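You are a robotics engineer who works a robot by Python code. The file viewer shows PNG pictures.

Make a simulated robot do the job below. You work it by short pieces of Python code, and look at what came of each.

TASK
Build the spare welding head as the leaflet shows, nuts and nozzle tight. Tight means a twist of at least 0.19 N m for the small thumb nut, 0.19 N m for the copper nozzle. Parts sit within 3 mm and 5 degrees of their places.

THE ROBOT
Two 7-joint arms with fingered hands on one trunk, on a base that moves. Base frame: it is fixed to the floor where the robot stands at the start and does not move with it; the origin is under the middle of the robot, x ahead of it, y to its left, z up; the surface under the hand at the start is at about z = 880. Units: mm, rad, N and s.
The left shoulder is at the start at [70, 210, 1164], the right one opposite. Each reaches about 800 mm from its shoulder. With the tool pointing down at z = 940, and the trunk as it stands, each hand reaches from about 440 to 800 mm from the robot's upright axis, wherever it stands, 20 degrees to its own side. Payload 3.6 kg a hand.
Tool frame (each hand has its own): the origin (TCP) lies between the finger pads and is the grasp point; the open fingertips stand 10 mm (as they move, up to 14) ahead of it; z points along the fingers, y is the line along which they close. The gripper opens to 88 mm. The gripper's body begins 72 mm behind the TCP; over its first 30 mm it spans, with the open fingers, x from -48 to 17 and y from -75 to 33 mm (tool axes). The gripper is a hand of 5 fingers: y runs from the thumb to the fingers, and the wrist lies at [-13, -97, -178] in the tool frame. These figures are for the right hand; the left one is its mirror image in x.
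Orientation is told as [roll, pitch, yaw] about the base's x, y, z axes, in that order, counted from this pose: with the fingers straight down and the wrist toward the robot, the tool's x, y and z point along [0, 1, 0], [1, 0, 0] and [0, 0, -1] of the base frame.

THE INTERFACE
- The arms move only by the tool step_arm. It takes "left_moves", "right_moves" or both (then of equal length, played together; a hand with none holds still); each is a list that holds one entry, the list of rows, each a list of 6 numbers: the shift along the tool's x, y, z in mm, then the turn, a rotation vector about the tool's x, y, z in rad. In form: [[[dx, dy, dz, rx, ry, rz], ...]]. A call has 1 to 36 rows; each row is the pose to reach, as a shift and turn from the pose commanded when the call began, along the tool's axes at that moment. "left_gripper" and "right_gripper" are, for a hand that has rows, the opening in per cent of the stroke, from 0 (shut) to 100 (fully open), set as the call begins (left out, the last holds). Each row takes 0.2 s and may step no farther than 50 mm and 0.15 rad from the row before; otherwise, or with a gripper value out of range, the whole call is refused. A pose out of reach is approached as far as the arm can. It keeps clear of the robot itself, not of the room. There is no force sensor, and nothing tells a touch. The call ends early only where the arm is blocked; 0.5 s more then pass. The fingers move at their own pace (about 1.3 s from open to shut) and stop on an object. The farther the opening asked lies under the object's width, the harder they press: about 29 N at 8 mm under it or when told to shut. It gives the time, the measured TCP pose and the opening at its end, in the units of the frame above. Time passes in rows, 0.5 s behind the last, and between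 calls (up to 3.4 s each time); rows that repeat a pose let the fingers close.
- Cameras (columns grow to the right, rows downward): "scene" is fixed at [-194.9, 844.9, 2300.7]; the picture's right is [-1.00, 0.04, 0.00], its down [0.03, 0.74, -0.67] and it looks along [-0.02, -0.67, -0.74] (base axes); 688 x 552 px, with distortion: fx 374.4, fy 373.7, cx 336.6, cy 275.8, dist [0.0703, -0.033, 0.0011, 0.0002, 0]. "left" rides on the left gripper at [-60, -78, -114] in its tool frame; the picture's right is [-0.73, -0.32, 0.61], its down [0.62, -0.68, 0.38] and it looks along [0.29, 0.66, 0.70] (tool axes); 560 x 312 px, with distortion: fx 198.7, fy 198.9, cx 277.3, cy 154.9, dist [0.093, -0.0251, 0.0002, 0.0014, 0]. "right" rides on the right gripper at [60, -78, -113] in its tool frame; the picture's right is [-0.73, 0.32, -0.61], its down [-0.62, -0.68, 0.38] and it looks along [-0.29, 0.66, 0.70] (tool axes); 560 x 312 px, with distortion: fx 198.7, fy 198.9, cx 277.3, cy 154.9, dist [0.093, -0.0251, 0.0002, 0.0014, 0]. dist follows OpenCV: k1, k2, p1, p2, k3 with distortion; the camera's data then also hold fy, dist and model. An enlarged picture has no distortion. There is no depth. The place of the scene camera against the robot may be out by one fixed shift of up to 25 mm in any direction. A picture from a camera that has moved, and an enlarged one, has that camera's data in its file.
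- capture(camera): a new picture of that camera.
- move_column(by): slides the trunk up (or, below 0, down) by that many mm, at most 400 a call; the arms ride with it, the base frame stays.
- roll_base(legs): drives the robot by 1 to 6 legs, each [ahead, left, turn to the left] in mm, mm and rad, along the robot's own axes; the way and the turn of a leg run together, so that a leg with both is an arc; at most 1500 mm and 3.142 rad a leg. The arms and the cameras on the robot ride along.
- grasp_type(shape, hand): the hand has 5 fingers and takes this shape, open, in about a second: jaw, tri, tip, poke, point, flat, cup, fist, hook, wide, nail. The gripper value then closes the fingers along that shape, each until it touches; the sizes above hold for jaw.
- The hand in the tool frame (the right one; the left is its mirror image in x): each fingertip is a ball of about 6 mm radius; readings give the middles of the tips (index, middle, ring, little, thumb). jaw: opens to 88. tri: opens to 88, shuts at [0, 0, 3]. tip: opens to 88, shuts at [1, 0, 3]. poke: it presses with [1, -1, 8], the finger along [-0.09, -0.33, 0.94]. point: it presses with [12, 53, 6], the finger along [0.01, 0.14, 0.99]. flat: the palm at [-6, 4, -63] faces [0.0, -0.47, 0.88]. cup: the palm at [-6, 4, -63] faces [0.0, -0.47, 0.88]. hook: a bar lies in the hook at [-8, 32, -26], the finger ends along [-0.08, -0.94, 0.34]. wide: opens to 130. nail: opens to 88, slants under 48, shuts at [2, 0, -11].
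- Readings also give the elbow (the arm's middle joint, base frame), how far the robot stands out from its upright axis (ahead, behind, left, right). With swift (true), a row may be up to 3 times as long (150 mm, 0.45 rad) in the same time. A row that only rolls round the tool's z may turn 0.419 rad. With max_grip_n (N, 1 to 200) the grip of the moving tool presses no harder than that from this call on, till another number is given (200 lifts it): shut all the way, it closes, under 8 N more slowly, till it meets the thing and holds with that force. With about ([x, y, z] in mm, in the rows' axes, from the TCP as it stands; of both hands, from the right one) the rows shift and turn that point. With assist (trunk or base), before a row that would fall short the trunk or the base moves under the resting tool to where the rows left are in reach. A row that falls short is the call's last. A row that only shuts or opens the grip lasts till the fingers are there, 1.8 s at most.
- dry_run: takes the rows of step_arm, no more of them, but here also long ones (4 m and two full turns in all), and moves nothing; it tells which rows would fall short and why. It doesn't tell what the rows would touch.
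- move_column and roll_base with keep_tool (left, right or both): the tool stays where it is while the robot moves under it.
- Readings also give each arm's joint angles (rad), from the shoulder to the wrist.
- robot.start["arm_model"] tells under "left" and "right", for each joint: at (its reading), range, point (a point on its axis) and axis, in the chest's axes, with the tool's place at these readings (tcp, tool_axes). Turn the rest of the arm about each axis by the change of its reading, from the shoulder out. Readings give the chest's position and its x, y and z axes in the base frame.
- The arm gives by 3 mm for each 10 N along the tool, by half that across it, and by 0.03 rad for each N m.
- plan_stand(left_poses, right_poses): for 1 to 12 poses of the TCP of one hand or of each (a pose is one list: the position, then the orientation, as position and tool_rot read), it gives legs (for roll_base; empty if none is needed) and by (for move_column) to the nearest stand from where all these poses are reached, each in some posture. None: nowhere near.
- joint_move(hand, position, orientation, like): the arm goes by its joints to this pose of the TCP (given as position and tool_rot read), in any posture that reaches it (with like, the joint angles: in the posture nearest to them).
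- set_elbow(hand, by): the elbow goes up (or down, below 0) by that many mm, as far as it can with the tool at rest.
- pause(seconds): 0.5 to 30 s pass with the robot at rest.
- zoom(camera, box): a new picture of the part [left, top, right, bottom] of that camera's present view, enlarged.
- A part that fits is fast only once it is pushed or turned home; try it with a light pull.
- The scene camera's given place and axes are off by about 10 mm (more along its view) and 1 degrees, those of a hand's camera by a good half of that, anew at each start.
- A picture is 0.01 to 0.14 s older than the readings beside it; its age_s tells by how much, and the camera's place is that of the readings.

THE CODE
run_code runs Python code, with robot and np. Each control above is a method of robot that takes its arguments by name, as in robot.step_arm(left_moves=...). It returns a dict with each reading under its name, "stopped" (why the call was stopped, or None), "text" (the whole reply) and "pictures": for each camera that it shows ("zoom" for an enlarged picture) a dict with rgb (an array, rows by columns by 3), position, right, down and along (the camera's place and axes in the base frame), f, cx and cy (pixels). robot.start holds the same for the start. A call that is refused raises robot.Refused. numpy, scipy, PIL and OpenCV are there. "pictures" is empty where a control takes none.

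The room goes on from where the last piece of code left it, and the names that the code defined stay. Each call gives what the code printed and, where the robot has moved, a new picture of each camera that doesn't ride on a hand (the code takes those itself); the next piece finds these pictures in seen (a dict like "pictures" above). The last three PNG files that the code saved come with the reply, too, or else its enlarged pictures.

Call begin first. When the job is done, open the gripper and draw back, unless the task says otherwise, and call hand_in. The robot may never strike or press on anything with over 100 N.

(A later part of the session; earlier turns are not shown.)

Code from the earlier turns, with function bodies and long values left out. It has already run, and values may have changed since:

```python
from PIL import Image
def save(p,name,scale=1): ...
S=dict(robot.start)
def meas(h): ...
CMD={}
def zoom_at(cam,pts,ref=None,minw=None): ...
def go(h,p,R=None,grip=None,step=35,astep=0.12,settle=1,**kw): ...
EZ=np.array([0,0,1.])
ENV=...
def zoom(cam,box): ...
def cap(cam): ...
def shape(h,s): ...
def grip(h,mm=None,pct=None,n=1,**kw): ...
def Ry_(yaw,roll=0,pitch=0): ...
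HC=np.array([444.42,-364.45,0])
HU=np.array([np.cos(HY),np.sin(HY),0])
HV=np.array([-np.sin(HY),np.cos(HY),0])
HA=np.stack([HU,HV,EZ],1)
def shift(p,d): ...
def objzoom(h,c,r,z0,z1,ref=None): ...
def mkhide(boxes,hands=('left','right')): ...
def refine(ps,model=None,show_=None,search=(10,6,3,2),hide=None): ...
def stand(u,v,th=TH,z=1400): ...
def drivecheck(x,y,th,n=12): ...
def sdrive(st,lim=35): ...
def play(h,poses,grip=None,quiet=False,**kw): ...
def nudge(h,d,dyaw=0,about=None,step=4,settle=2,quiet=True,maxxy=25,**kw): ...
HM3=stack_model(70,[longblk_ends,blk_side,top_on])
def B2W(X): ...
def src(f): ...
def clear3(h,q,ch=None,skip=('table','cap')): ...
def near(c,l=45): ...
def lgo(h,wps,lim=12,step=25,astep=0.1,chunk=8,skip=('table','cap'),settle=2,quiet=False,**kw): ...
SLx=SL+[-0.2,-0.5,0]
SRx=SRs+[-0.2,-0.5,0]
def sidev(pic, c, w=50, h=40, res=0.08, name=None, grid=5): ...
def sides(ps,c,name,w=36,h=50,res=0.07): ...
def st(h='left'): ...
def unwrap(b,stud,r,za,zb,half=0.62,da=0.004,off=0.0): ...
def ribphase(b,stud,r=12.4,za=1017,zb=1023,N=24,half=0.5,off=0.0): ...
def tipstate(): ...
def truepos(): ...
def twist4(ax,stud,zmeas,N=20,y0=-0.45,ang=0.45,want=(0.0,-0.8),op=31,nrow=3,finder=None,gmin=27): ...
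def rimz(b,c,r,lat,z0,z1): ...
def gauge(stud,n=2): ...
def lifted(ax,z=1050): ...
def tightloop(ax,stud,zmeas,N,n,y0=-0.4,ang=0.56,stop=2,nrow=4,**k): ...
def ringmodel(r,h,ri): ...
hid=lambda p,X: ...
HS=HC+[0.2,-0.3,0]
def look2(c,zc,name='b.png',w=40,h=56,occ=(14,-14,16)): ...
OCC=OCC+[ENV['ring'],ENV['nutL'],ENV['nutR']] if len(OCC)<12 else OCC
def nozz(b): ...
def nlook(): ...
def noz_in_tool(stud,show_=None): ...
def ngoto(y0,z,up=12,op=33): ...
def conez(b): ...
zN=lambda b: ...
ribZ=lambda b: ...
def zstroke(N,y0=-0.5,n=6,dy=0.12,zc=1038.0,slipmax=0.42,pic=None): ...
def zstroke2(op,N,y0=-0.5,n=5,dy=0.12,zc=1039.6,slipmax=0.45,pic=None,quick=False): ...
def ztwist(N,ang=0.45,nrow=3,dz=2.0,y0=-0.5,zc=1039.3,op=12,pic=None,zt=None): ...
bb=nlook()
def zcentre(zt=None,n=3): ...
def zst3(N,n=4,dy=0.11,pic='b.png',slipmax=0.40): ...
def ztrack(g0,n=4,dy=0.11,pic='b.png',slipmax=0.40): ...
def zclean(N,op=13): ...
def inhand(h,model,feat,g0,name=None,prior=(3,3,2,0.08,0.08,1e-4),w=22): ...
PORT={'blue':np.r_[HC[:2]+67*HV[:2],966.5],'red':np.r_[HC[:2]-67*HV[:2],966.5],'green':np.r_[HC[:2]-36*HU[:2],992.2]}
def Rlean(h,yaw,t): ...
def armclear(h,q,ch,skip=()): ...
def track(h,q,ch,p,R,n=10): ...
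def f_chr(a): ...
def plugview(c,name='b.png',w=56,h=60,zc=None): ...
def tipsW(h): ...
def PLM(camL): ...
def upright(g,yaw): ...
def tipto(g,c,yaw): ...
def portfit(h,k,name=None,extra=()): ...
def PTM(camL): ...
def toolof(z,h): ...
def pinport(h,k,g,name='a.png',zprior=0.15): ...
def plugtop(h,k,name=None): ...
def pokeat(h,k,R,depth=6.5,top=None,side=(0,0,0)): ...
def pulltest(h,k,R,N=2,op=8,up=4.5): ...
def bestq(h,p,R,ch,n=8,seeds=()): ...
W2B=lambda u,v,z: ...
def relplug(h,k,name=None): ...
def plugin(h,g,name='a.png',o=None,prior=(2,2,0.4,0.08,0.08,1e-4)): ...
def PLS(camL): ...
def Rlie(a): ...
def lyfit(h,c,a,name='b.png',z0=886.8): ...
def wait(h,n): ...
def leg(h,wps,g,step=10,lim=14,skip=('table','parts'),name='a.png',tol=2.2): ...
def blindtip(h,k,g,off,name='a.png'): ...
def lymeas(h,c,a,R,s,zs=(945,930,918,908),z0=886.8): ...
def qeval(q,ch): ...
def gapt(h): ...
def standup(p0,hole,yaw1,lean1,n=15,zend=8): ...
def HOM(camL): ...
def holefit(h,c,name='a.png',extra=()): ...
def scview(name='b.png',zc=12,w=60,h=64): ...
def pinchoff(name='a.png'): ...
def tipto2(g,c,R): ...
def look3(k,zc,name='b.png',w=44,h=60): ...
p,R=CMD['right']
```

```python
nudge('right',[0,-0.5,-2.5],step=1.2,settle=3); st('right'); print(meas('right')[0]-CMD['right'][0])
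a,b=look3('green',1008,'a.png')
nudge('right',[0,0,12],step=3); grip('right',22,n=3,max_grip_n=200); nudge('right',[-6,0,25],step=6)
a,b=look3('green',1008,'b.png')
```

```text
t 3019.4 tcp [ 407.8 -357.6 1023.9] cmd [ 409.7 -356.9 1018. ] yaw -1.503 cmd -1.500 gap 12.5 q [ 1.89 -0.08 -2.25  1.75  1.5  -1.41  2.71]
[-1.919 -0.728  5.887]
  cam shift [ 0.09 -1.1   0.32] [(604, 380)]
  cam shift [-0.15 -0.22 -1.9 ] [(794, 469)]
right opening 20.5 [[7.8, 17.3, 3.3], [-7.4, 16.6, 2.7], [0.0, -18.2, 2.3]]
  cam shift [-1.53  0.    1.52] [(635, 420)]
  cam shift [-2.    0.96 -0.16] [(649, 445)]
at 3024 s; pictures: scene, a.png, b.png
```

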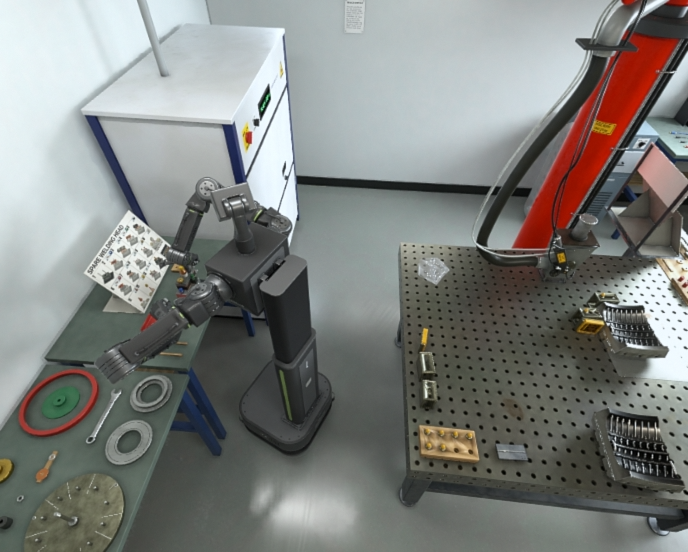

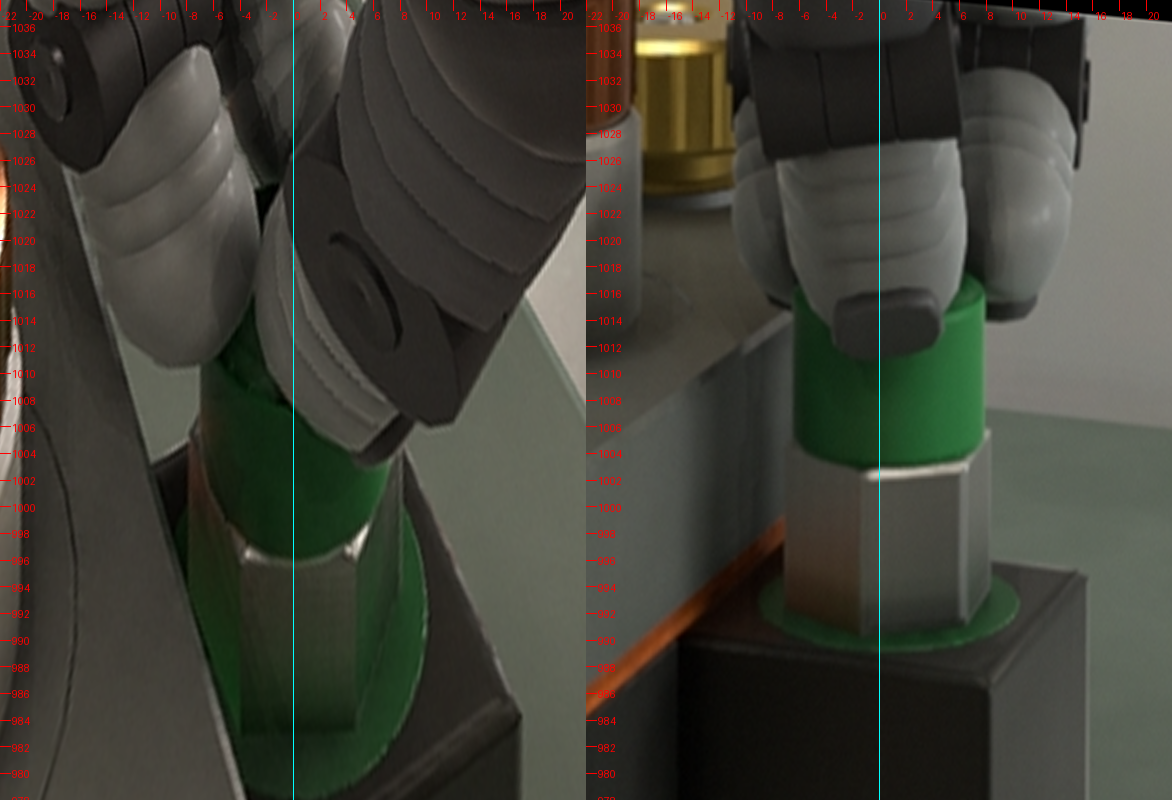

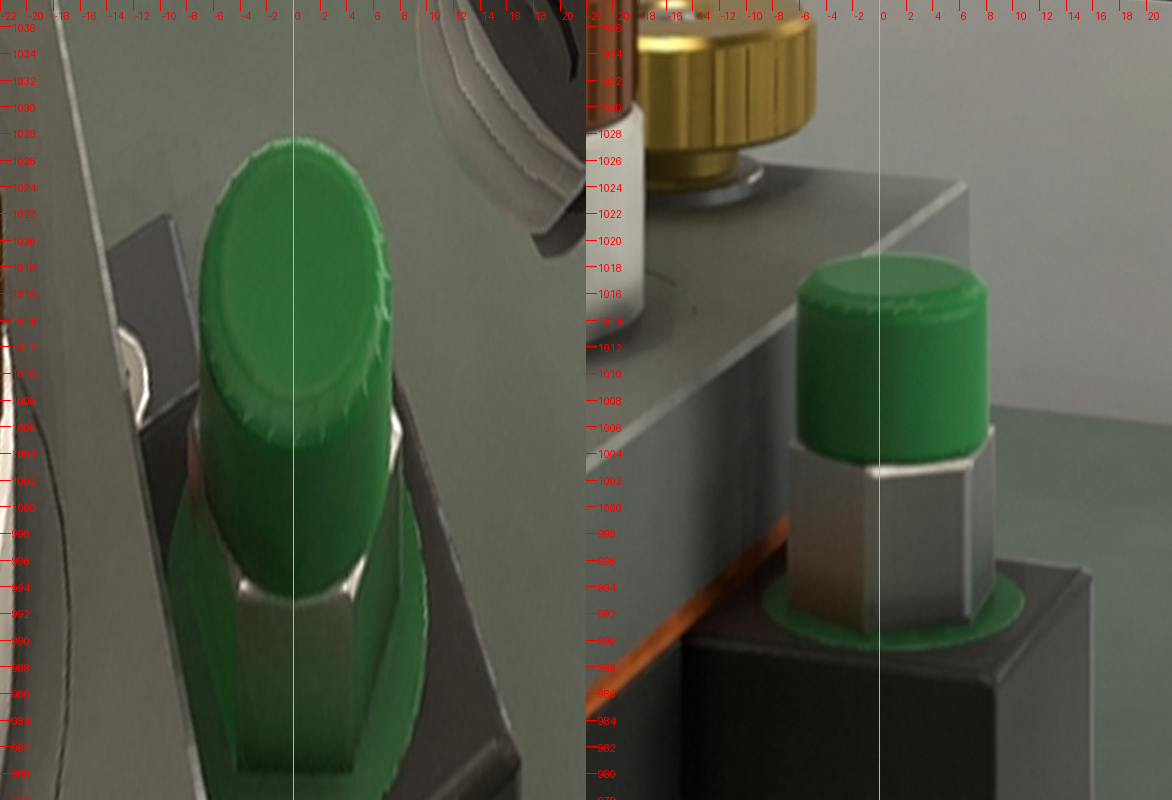

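```python
nudge('right',[-10,0,12],step=6)
h='right'; k='green'; R=Ry_(-1.55)
shape(h,'tip'); grip(h,22,n=4,max_grip_n=200)
p=PORT[k]+[0.6,0,18.5]-R@np.array([0.5,-1.0,3.5]); E=[]
go(h,np.r_[p[:2],CMD[h][0][2]],R,step=8,astep=0.05,settle=1,quiet=True)
for dz in (36,26,17): go(h,p+[0,0,dz],R,step=8,settle=2,quiet=True); E.append(meas(h)[0]-CMD[h][0])
e=np.mean(E,0); print(e); go(h,p-e+[0,0,8],R,step=4,settle=2,quiet=True); a,b=look3('green',1012,'a.png')
```

```text
right tip None 78.9 [[0.9, 48.5, 2.7], [-7.9, -2.2, -36.3], [-21.0, -6.5, -46.3], [-30.4, -6.7, -52.3], [0.2, -48.8, 1.9]]
right opening 23.0 [[-0.3, 17.3, 3.8], [-7.0, -3.0, -38.7], [0.0, -17.8, 1.9]]
[-0.116 -1.679  1.3  ]
  cam shift [-0.02  0.09  0.01] [(597, 404)]
  cam shift [-1.53  0.19 -0.53] [(770, 512)]
at 3034 s; pictures: scene, a.png
```

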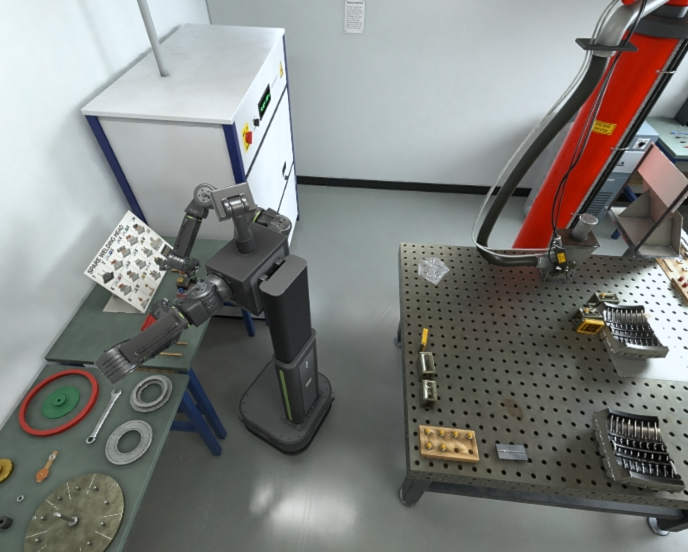

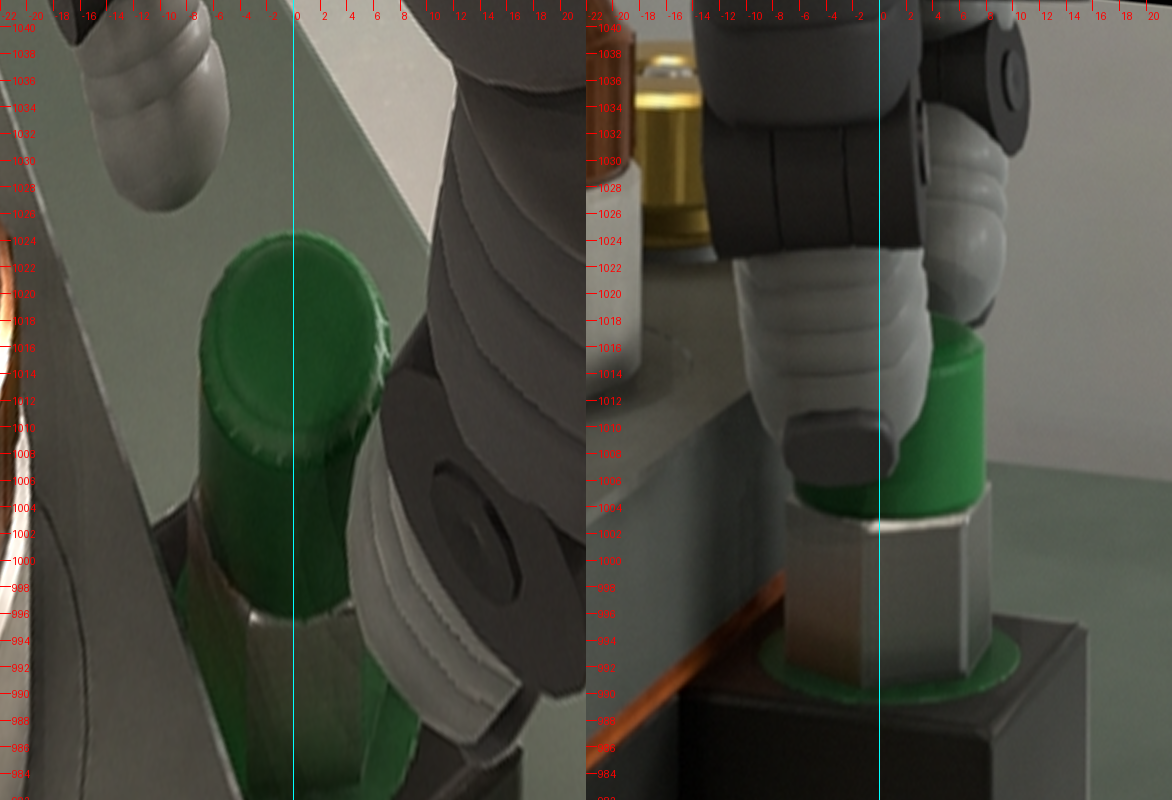

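```python
nudge('right',[0,0,-8],step=3,settle=2); grip('right',6,n=7,max_grip_n=2); print(gapt('right'))
a0=objzoom('left',PORT['green'],18,985,1030)
nudge('right',[0,0,4],step=1,settle=3); print(gapt('right'))
a1=objzoom('left',PORT['green'],18,985,1030); sides((a0,a1),PORT['green']+[0,0,14],'b.png',44,50,0.075)
grip('right',24,n=3,max_grip_n=200); nudge('right',[0,0,20],step=5)
```

```text
right opening 13.6 [[1.1, 9.9, 2.2], [-7.4, -3.0, -43.8], [-0.5, -13.5, 1.6]]
23.4
23.4
right opening 23.7 [[-0.1, 18.4, 3.0], [-6.7, -3.4, -39.5], [-0.2, -19.3, 3.0]]
at 3042 s; pictures: scene, b.png
```

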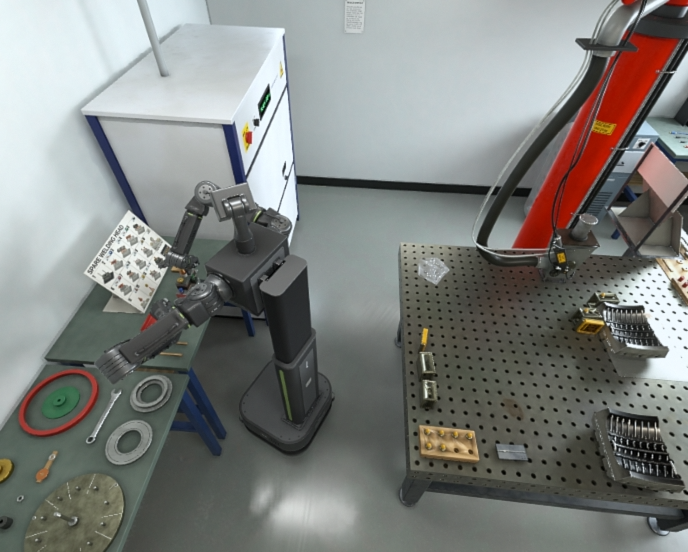

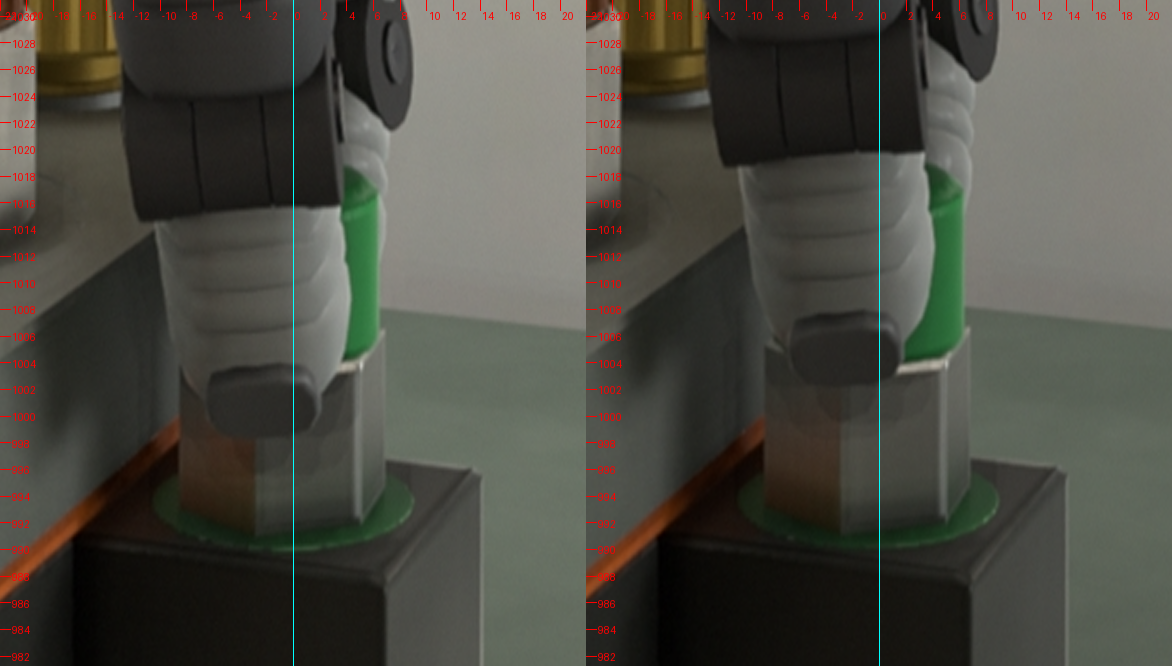

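```python
ENV['plugG']=(PORT['green'],HA,np.array([-8,-8,0]),np.array([8,8,24]))
nudge('right',[-6,0,22],step=6)
lgo('right',[(W2B(50,395,1080),Ry_(-1.5)),(W2B(45,320,1090),Ry_(-1.05)),(W2B(110,250,1100),Ry_(-0.5))],lim=12,step=22,skip=('table',))
for h,n in (('left','a.png'),('right','b.png')):
    z=zoom_at(h,[HC+HU*a+HV*b+EZ*c for a in(-50,30) for b in(-82,82) for c in(930,1072)]); save(z,n,2)
```

```text
right t 3047.5 W [ 105.   250.3 1099.2] err [-0.9 -1.5 -0.8] gap 26.8 q [ 2.    0.68 -2.2   1.98  1.02 -0.94  1.49] {'stub': 43.5, 'noz': 38.0, 'noztip': 33.2, 'capon': 31.5}
at 3048 s; pictures: scene, a.png, b.png
```

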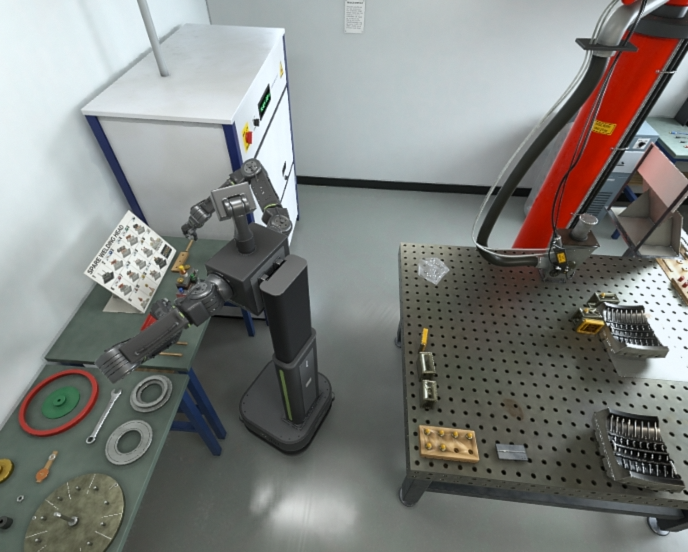

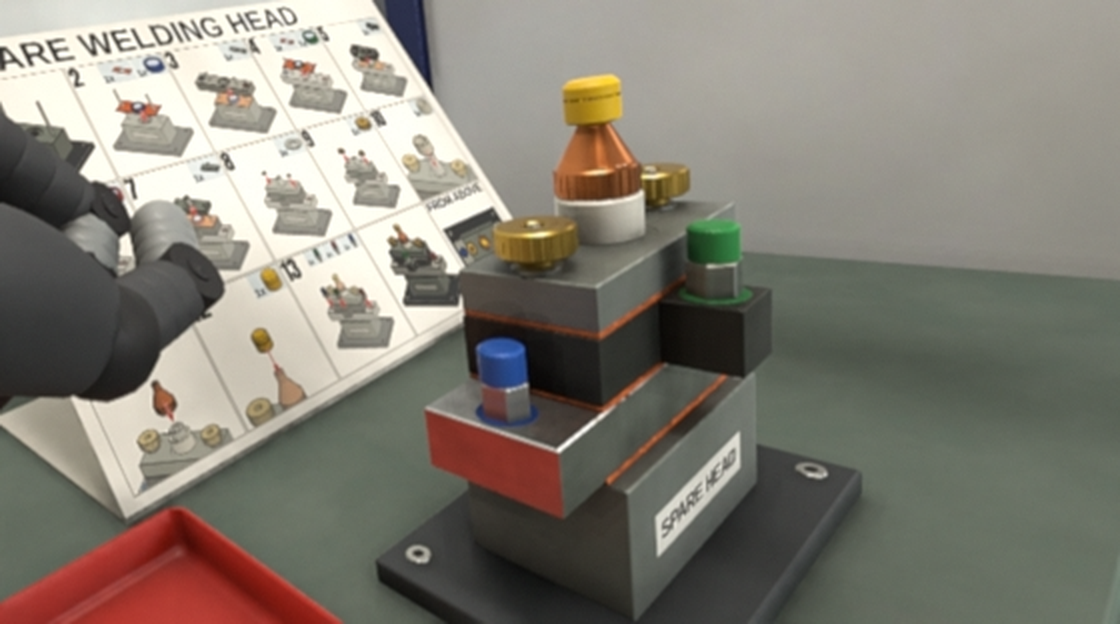

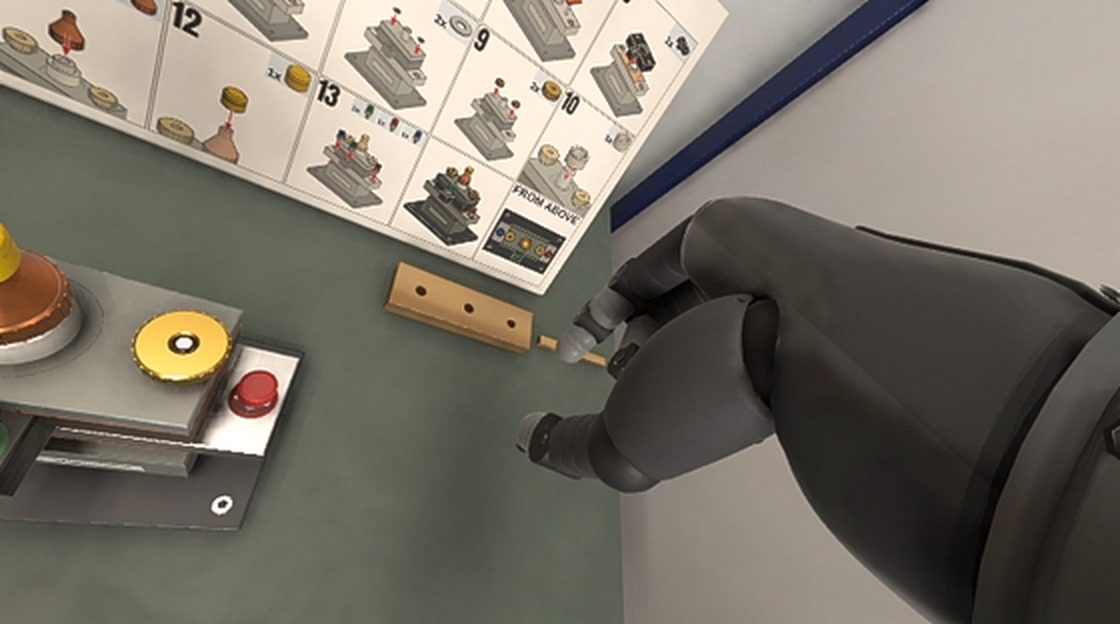

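```python
ro=cap('left'); B=zoom_at('left',[HC+HU*a+HV*b+EZ*c for a in(-46,26) for b in(-62,62) for c in(960,1035)],ro); dh=refine([B],HM3,hide=mkhide(OCC))
bL=shift(objzoom('left',np.r_[SLx[:2],1022],17,1004,1040,ro),dh); bZ=shift(objzoom('left',np.r_[HS[:2],1040],22,1008,1070,ro),dh); bR=shift(objzoom('left',np.r_[SRx[:2],1022],17,1004,1040,ro),dh)
print('nut L rib %.3f (was 0.058)'%ribphase(bL,SLx),'nozzle rib %.3f (was 0.10)'%ribZ(bZ))
ims=[np.array(sidev(b_,np.r_[c_[:2],1036],40,68,0.085,None,2)) for b_,c_ in ((bL,SLx),(bZ,HS),(bR,SRx))]; Image.fromarray(np.hstack(ims)).save('a.png')
print(drivecheck(*stand(-560,600,-0.55)[:3]))
```

```text
cam shift [-2.05  0.9  -0.17] [(713, 478)]
nut L rib 0.054 (was 0.058) nozzle rib -0.088 (was 0.10)
{}
at 3048 s; pictures: a.png
```

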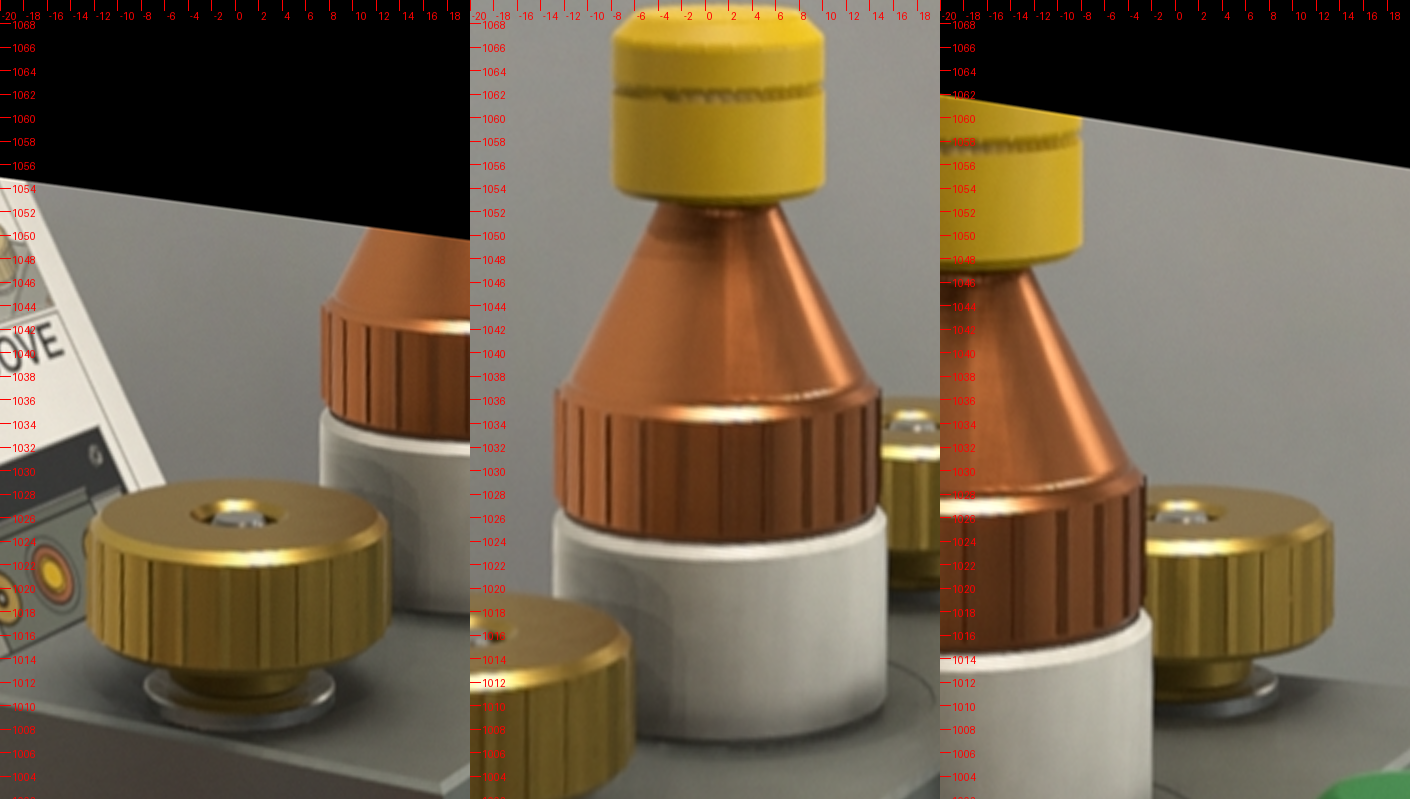

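```python
d=HS-bZ['position']; d[2]=0; d/=np.linalg.norm(d); rt=np.array([d[1],-d[0],0])
for o in (0,0.5,0.9,1.2): print(o,'%.3f'%(ribphase(bZ,HS+rt*o,r=13.3,za=1028,zb=1034,half=0.42,off=-0.05)%0.2618),'%.3f'%(ribphase(bZ,HS+rt*o,r=13.3,za=1028,zb=1034,half=0.8,off=0)%0.2618))
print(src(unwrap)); print('earlier right view, centred:',['%.3f'%(ribphase(bb,HS+np.array([0.707,-0.707,0])*o,r=13.3,za=1028,zb=1034,half=0.8,off=0)%0.2618) for o in (0,-0.3)])
```

```text
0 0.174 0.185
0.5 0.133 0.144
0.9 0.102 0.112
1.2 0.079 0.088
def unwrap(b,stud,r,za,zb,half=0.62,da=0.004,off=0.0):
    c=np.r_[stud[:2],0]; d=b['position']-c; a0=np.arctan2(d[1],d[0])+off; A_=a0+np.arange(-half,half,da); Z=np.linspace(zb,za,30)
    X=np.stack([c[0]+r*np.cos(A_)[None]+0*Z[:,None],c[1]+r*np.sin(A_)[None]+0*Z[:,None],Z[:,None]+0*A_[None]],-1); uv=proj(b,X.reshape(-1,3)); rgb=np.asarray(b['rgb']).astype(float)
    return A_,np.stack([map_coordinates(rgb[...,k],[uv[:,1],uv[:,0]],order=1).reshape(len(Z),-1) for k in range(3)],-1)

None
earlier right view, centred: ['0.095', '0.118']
at 3048 s; pictures: none, as the robot has not moved
```

```python
sdrive(stand(-600,600,-0.55),lim=40)
for h in ('left','right'):
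    shape(h,'jaw'); grip(h,pct=100,n=3,max_grip_n=200); print(h,B2W(meas(h)[0]).round(),near(clear3(h,np.array(S[h+'_joint angles']),None,()),200))
s0=robot.start['pictures']['scene']; s1=cap('scene')
Image.fromarray(np.hstack([np.asarray(s0['rgb']),np.asarray(s1['rgb'])]).astype(np.uint8)).save('a.png')
z=zoom('scene',[40,200,250,370]); save(z,'b.png',1.6)
z=zoom_at('scene',[HC+HU*a+HV*b+EZ*c for a in(-50,30) for b in(-82,82) for c in(930,1072)],s1); save(z,'c.png',1.5)
```

```text
drive clearance {}
base [-244.9    -79.2     -0.541] None
u,v [-598.  602.    0.] [-244.8    -79.2     -0.541]
left jaw None 78.1 [[-5.3, 45.5, 2.9], [9.1, 46.0, 4.7], [25.7, 41.2, 2.3], [36.8, 39.7, -12.1], [-2.8, -44.7, 3.6]]
left opening 87.8 [[-6.2, 50.1, 2.3], [8.9, 50.0, 3.0], [0.2, -49.9, 1.4]]
left [-165.  593. 1038.] {}
right jaw None 79.7 [[4.7, 48.8, 2.2], [-9.5, 44.3, 3.9], [-23.2, 45.7, 1.4], [-37.8, 40.1, -11.4], [0.1, -49.5, 0.5]]
right opening 81.8 [[4.7, 48.8, 2.2], [-8.7, 50.1, 3.3], [0.5, -49.3, 1.4]]
right [-166.  254. 1099.] {}
at 3056 s; pictures: scene, a.png, b.png, c.png
```

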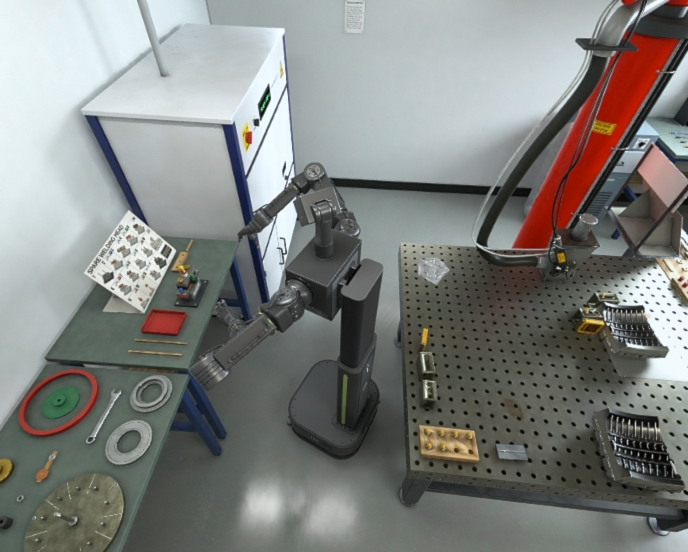

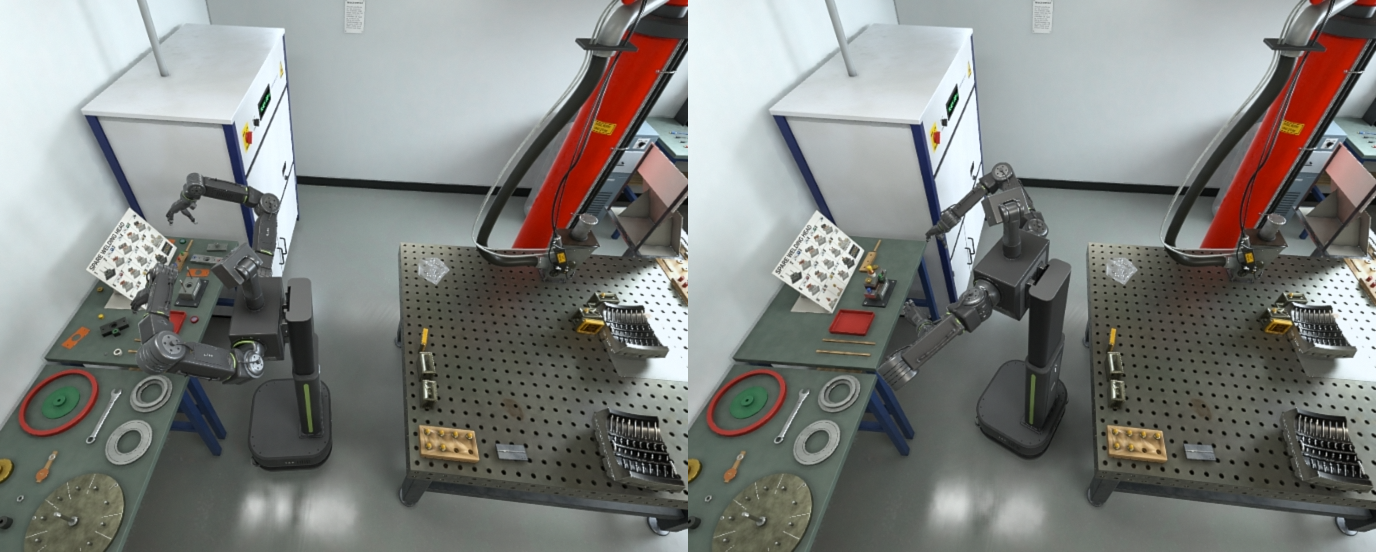

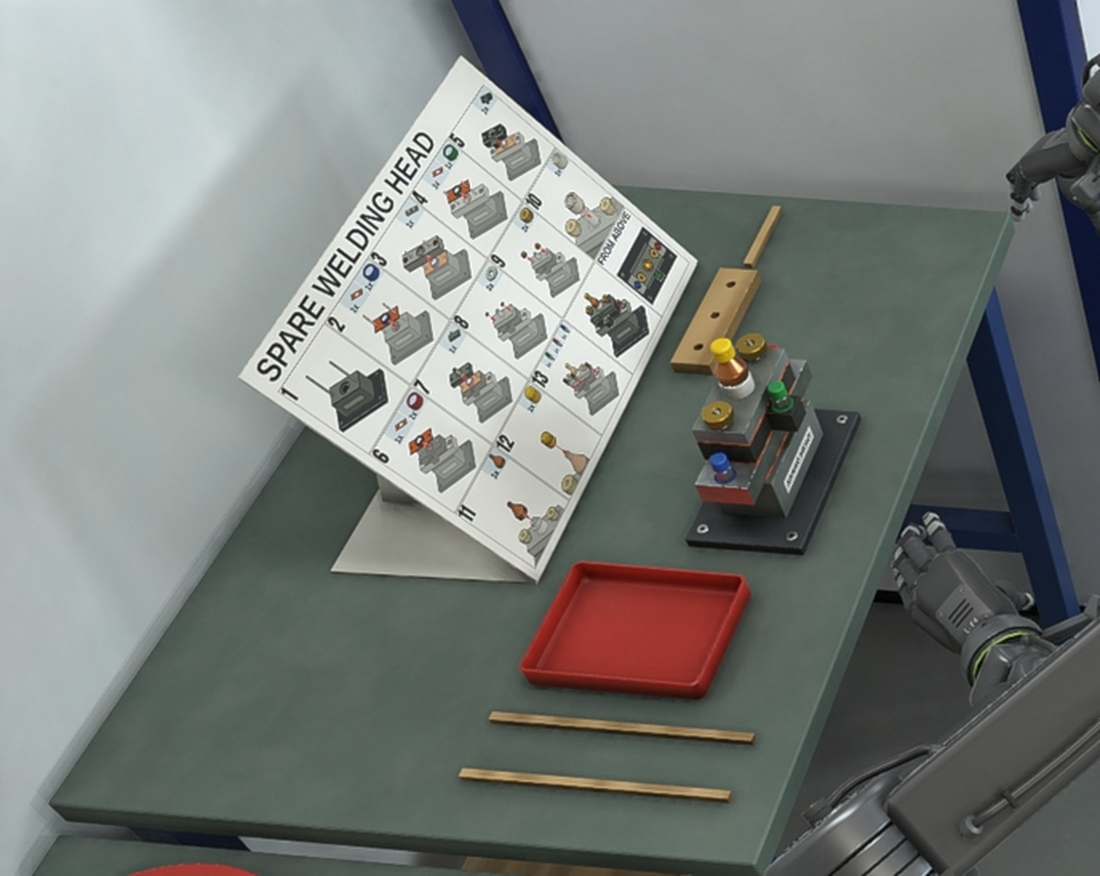

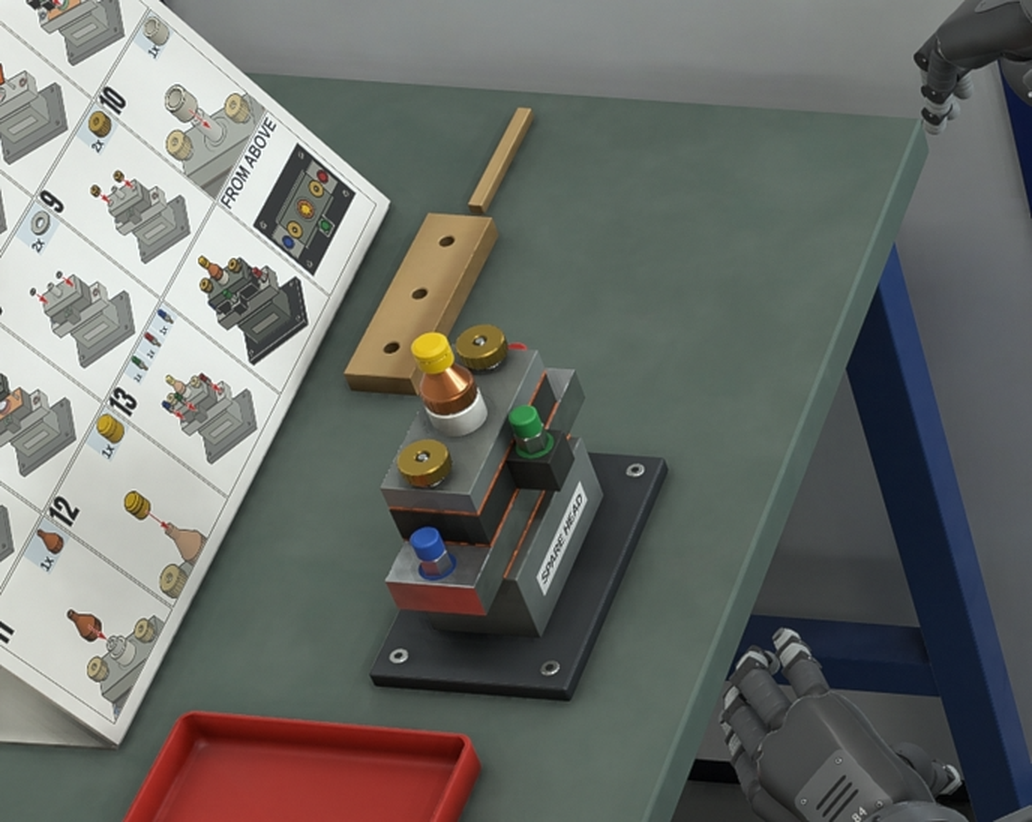

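Request:
hand_in()

```text
Handed in.
```

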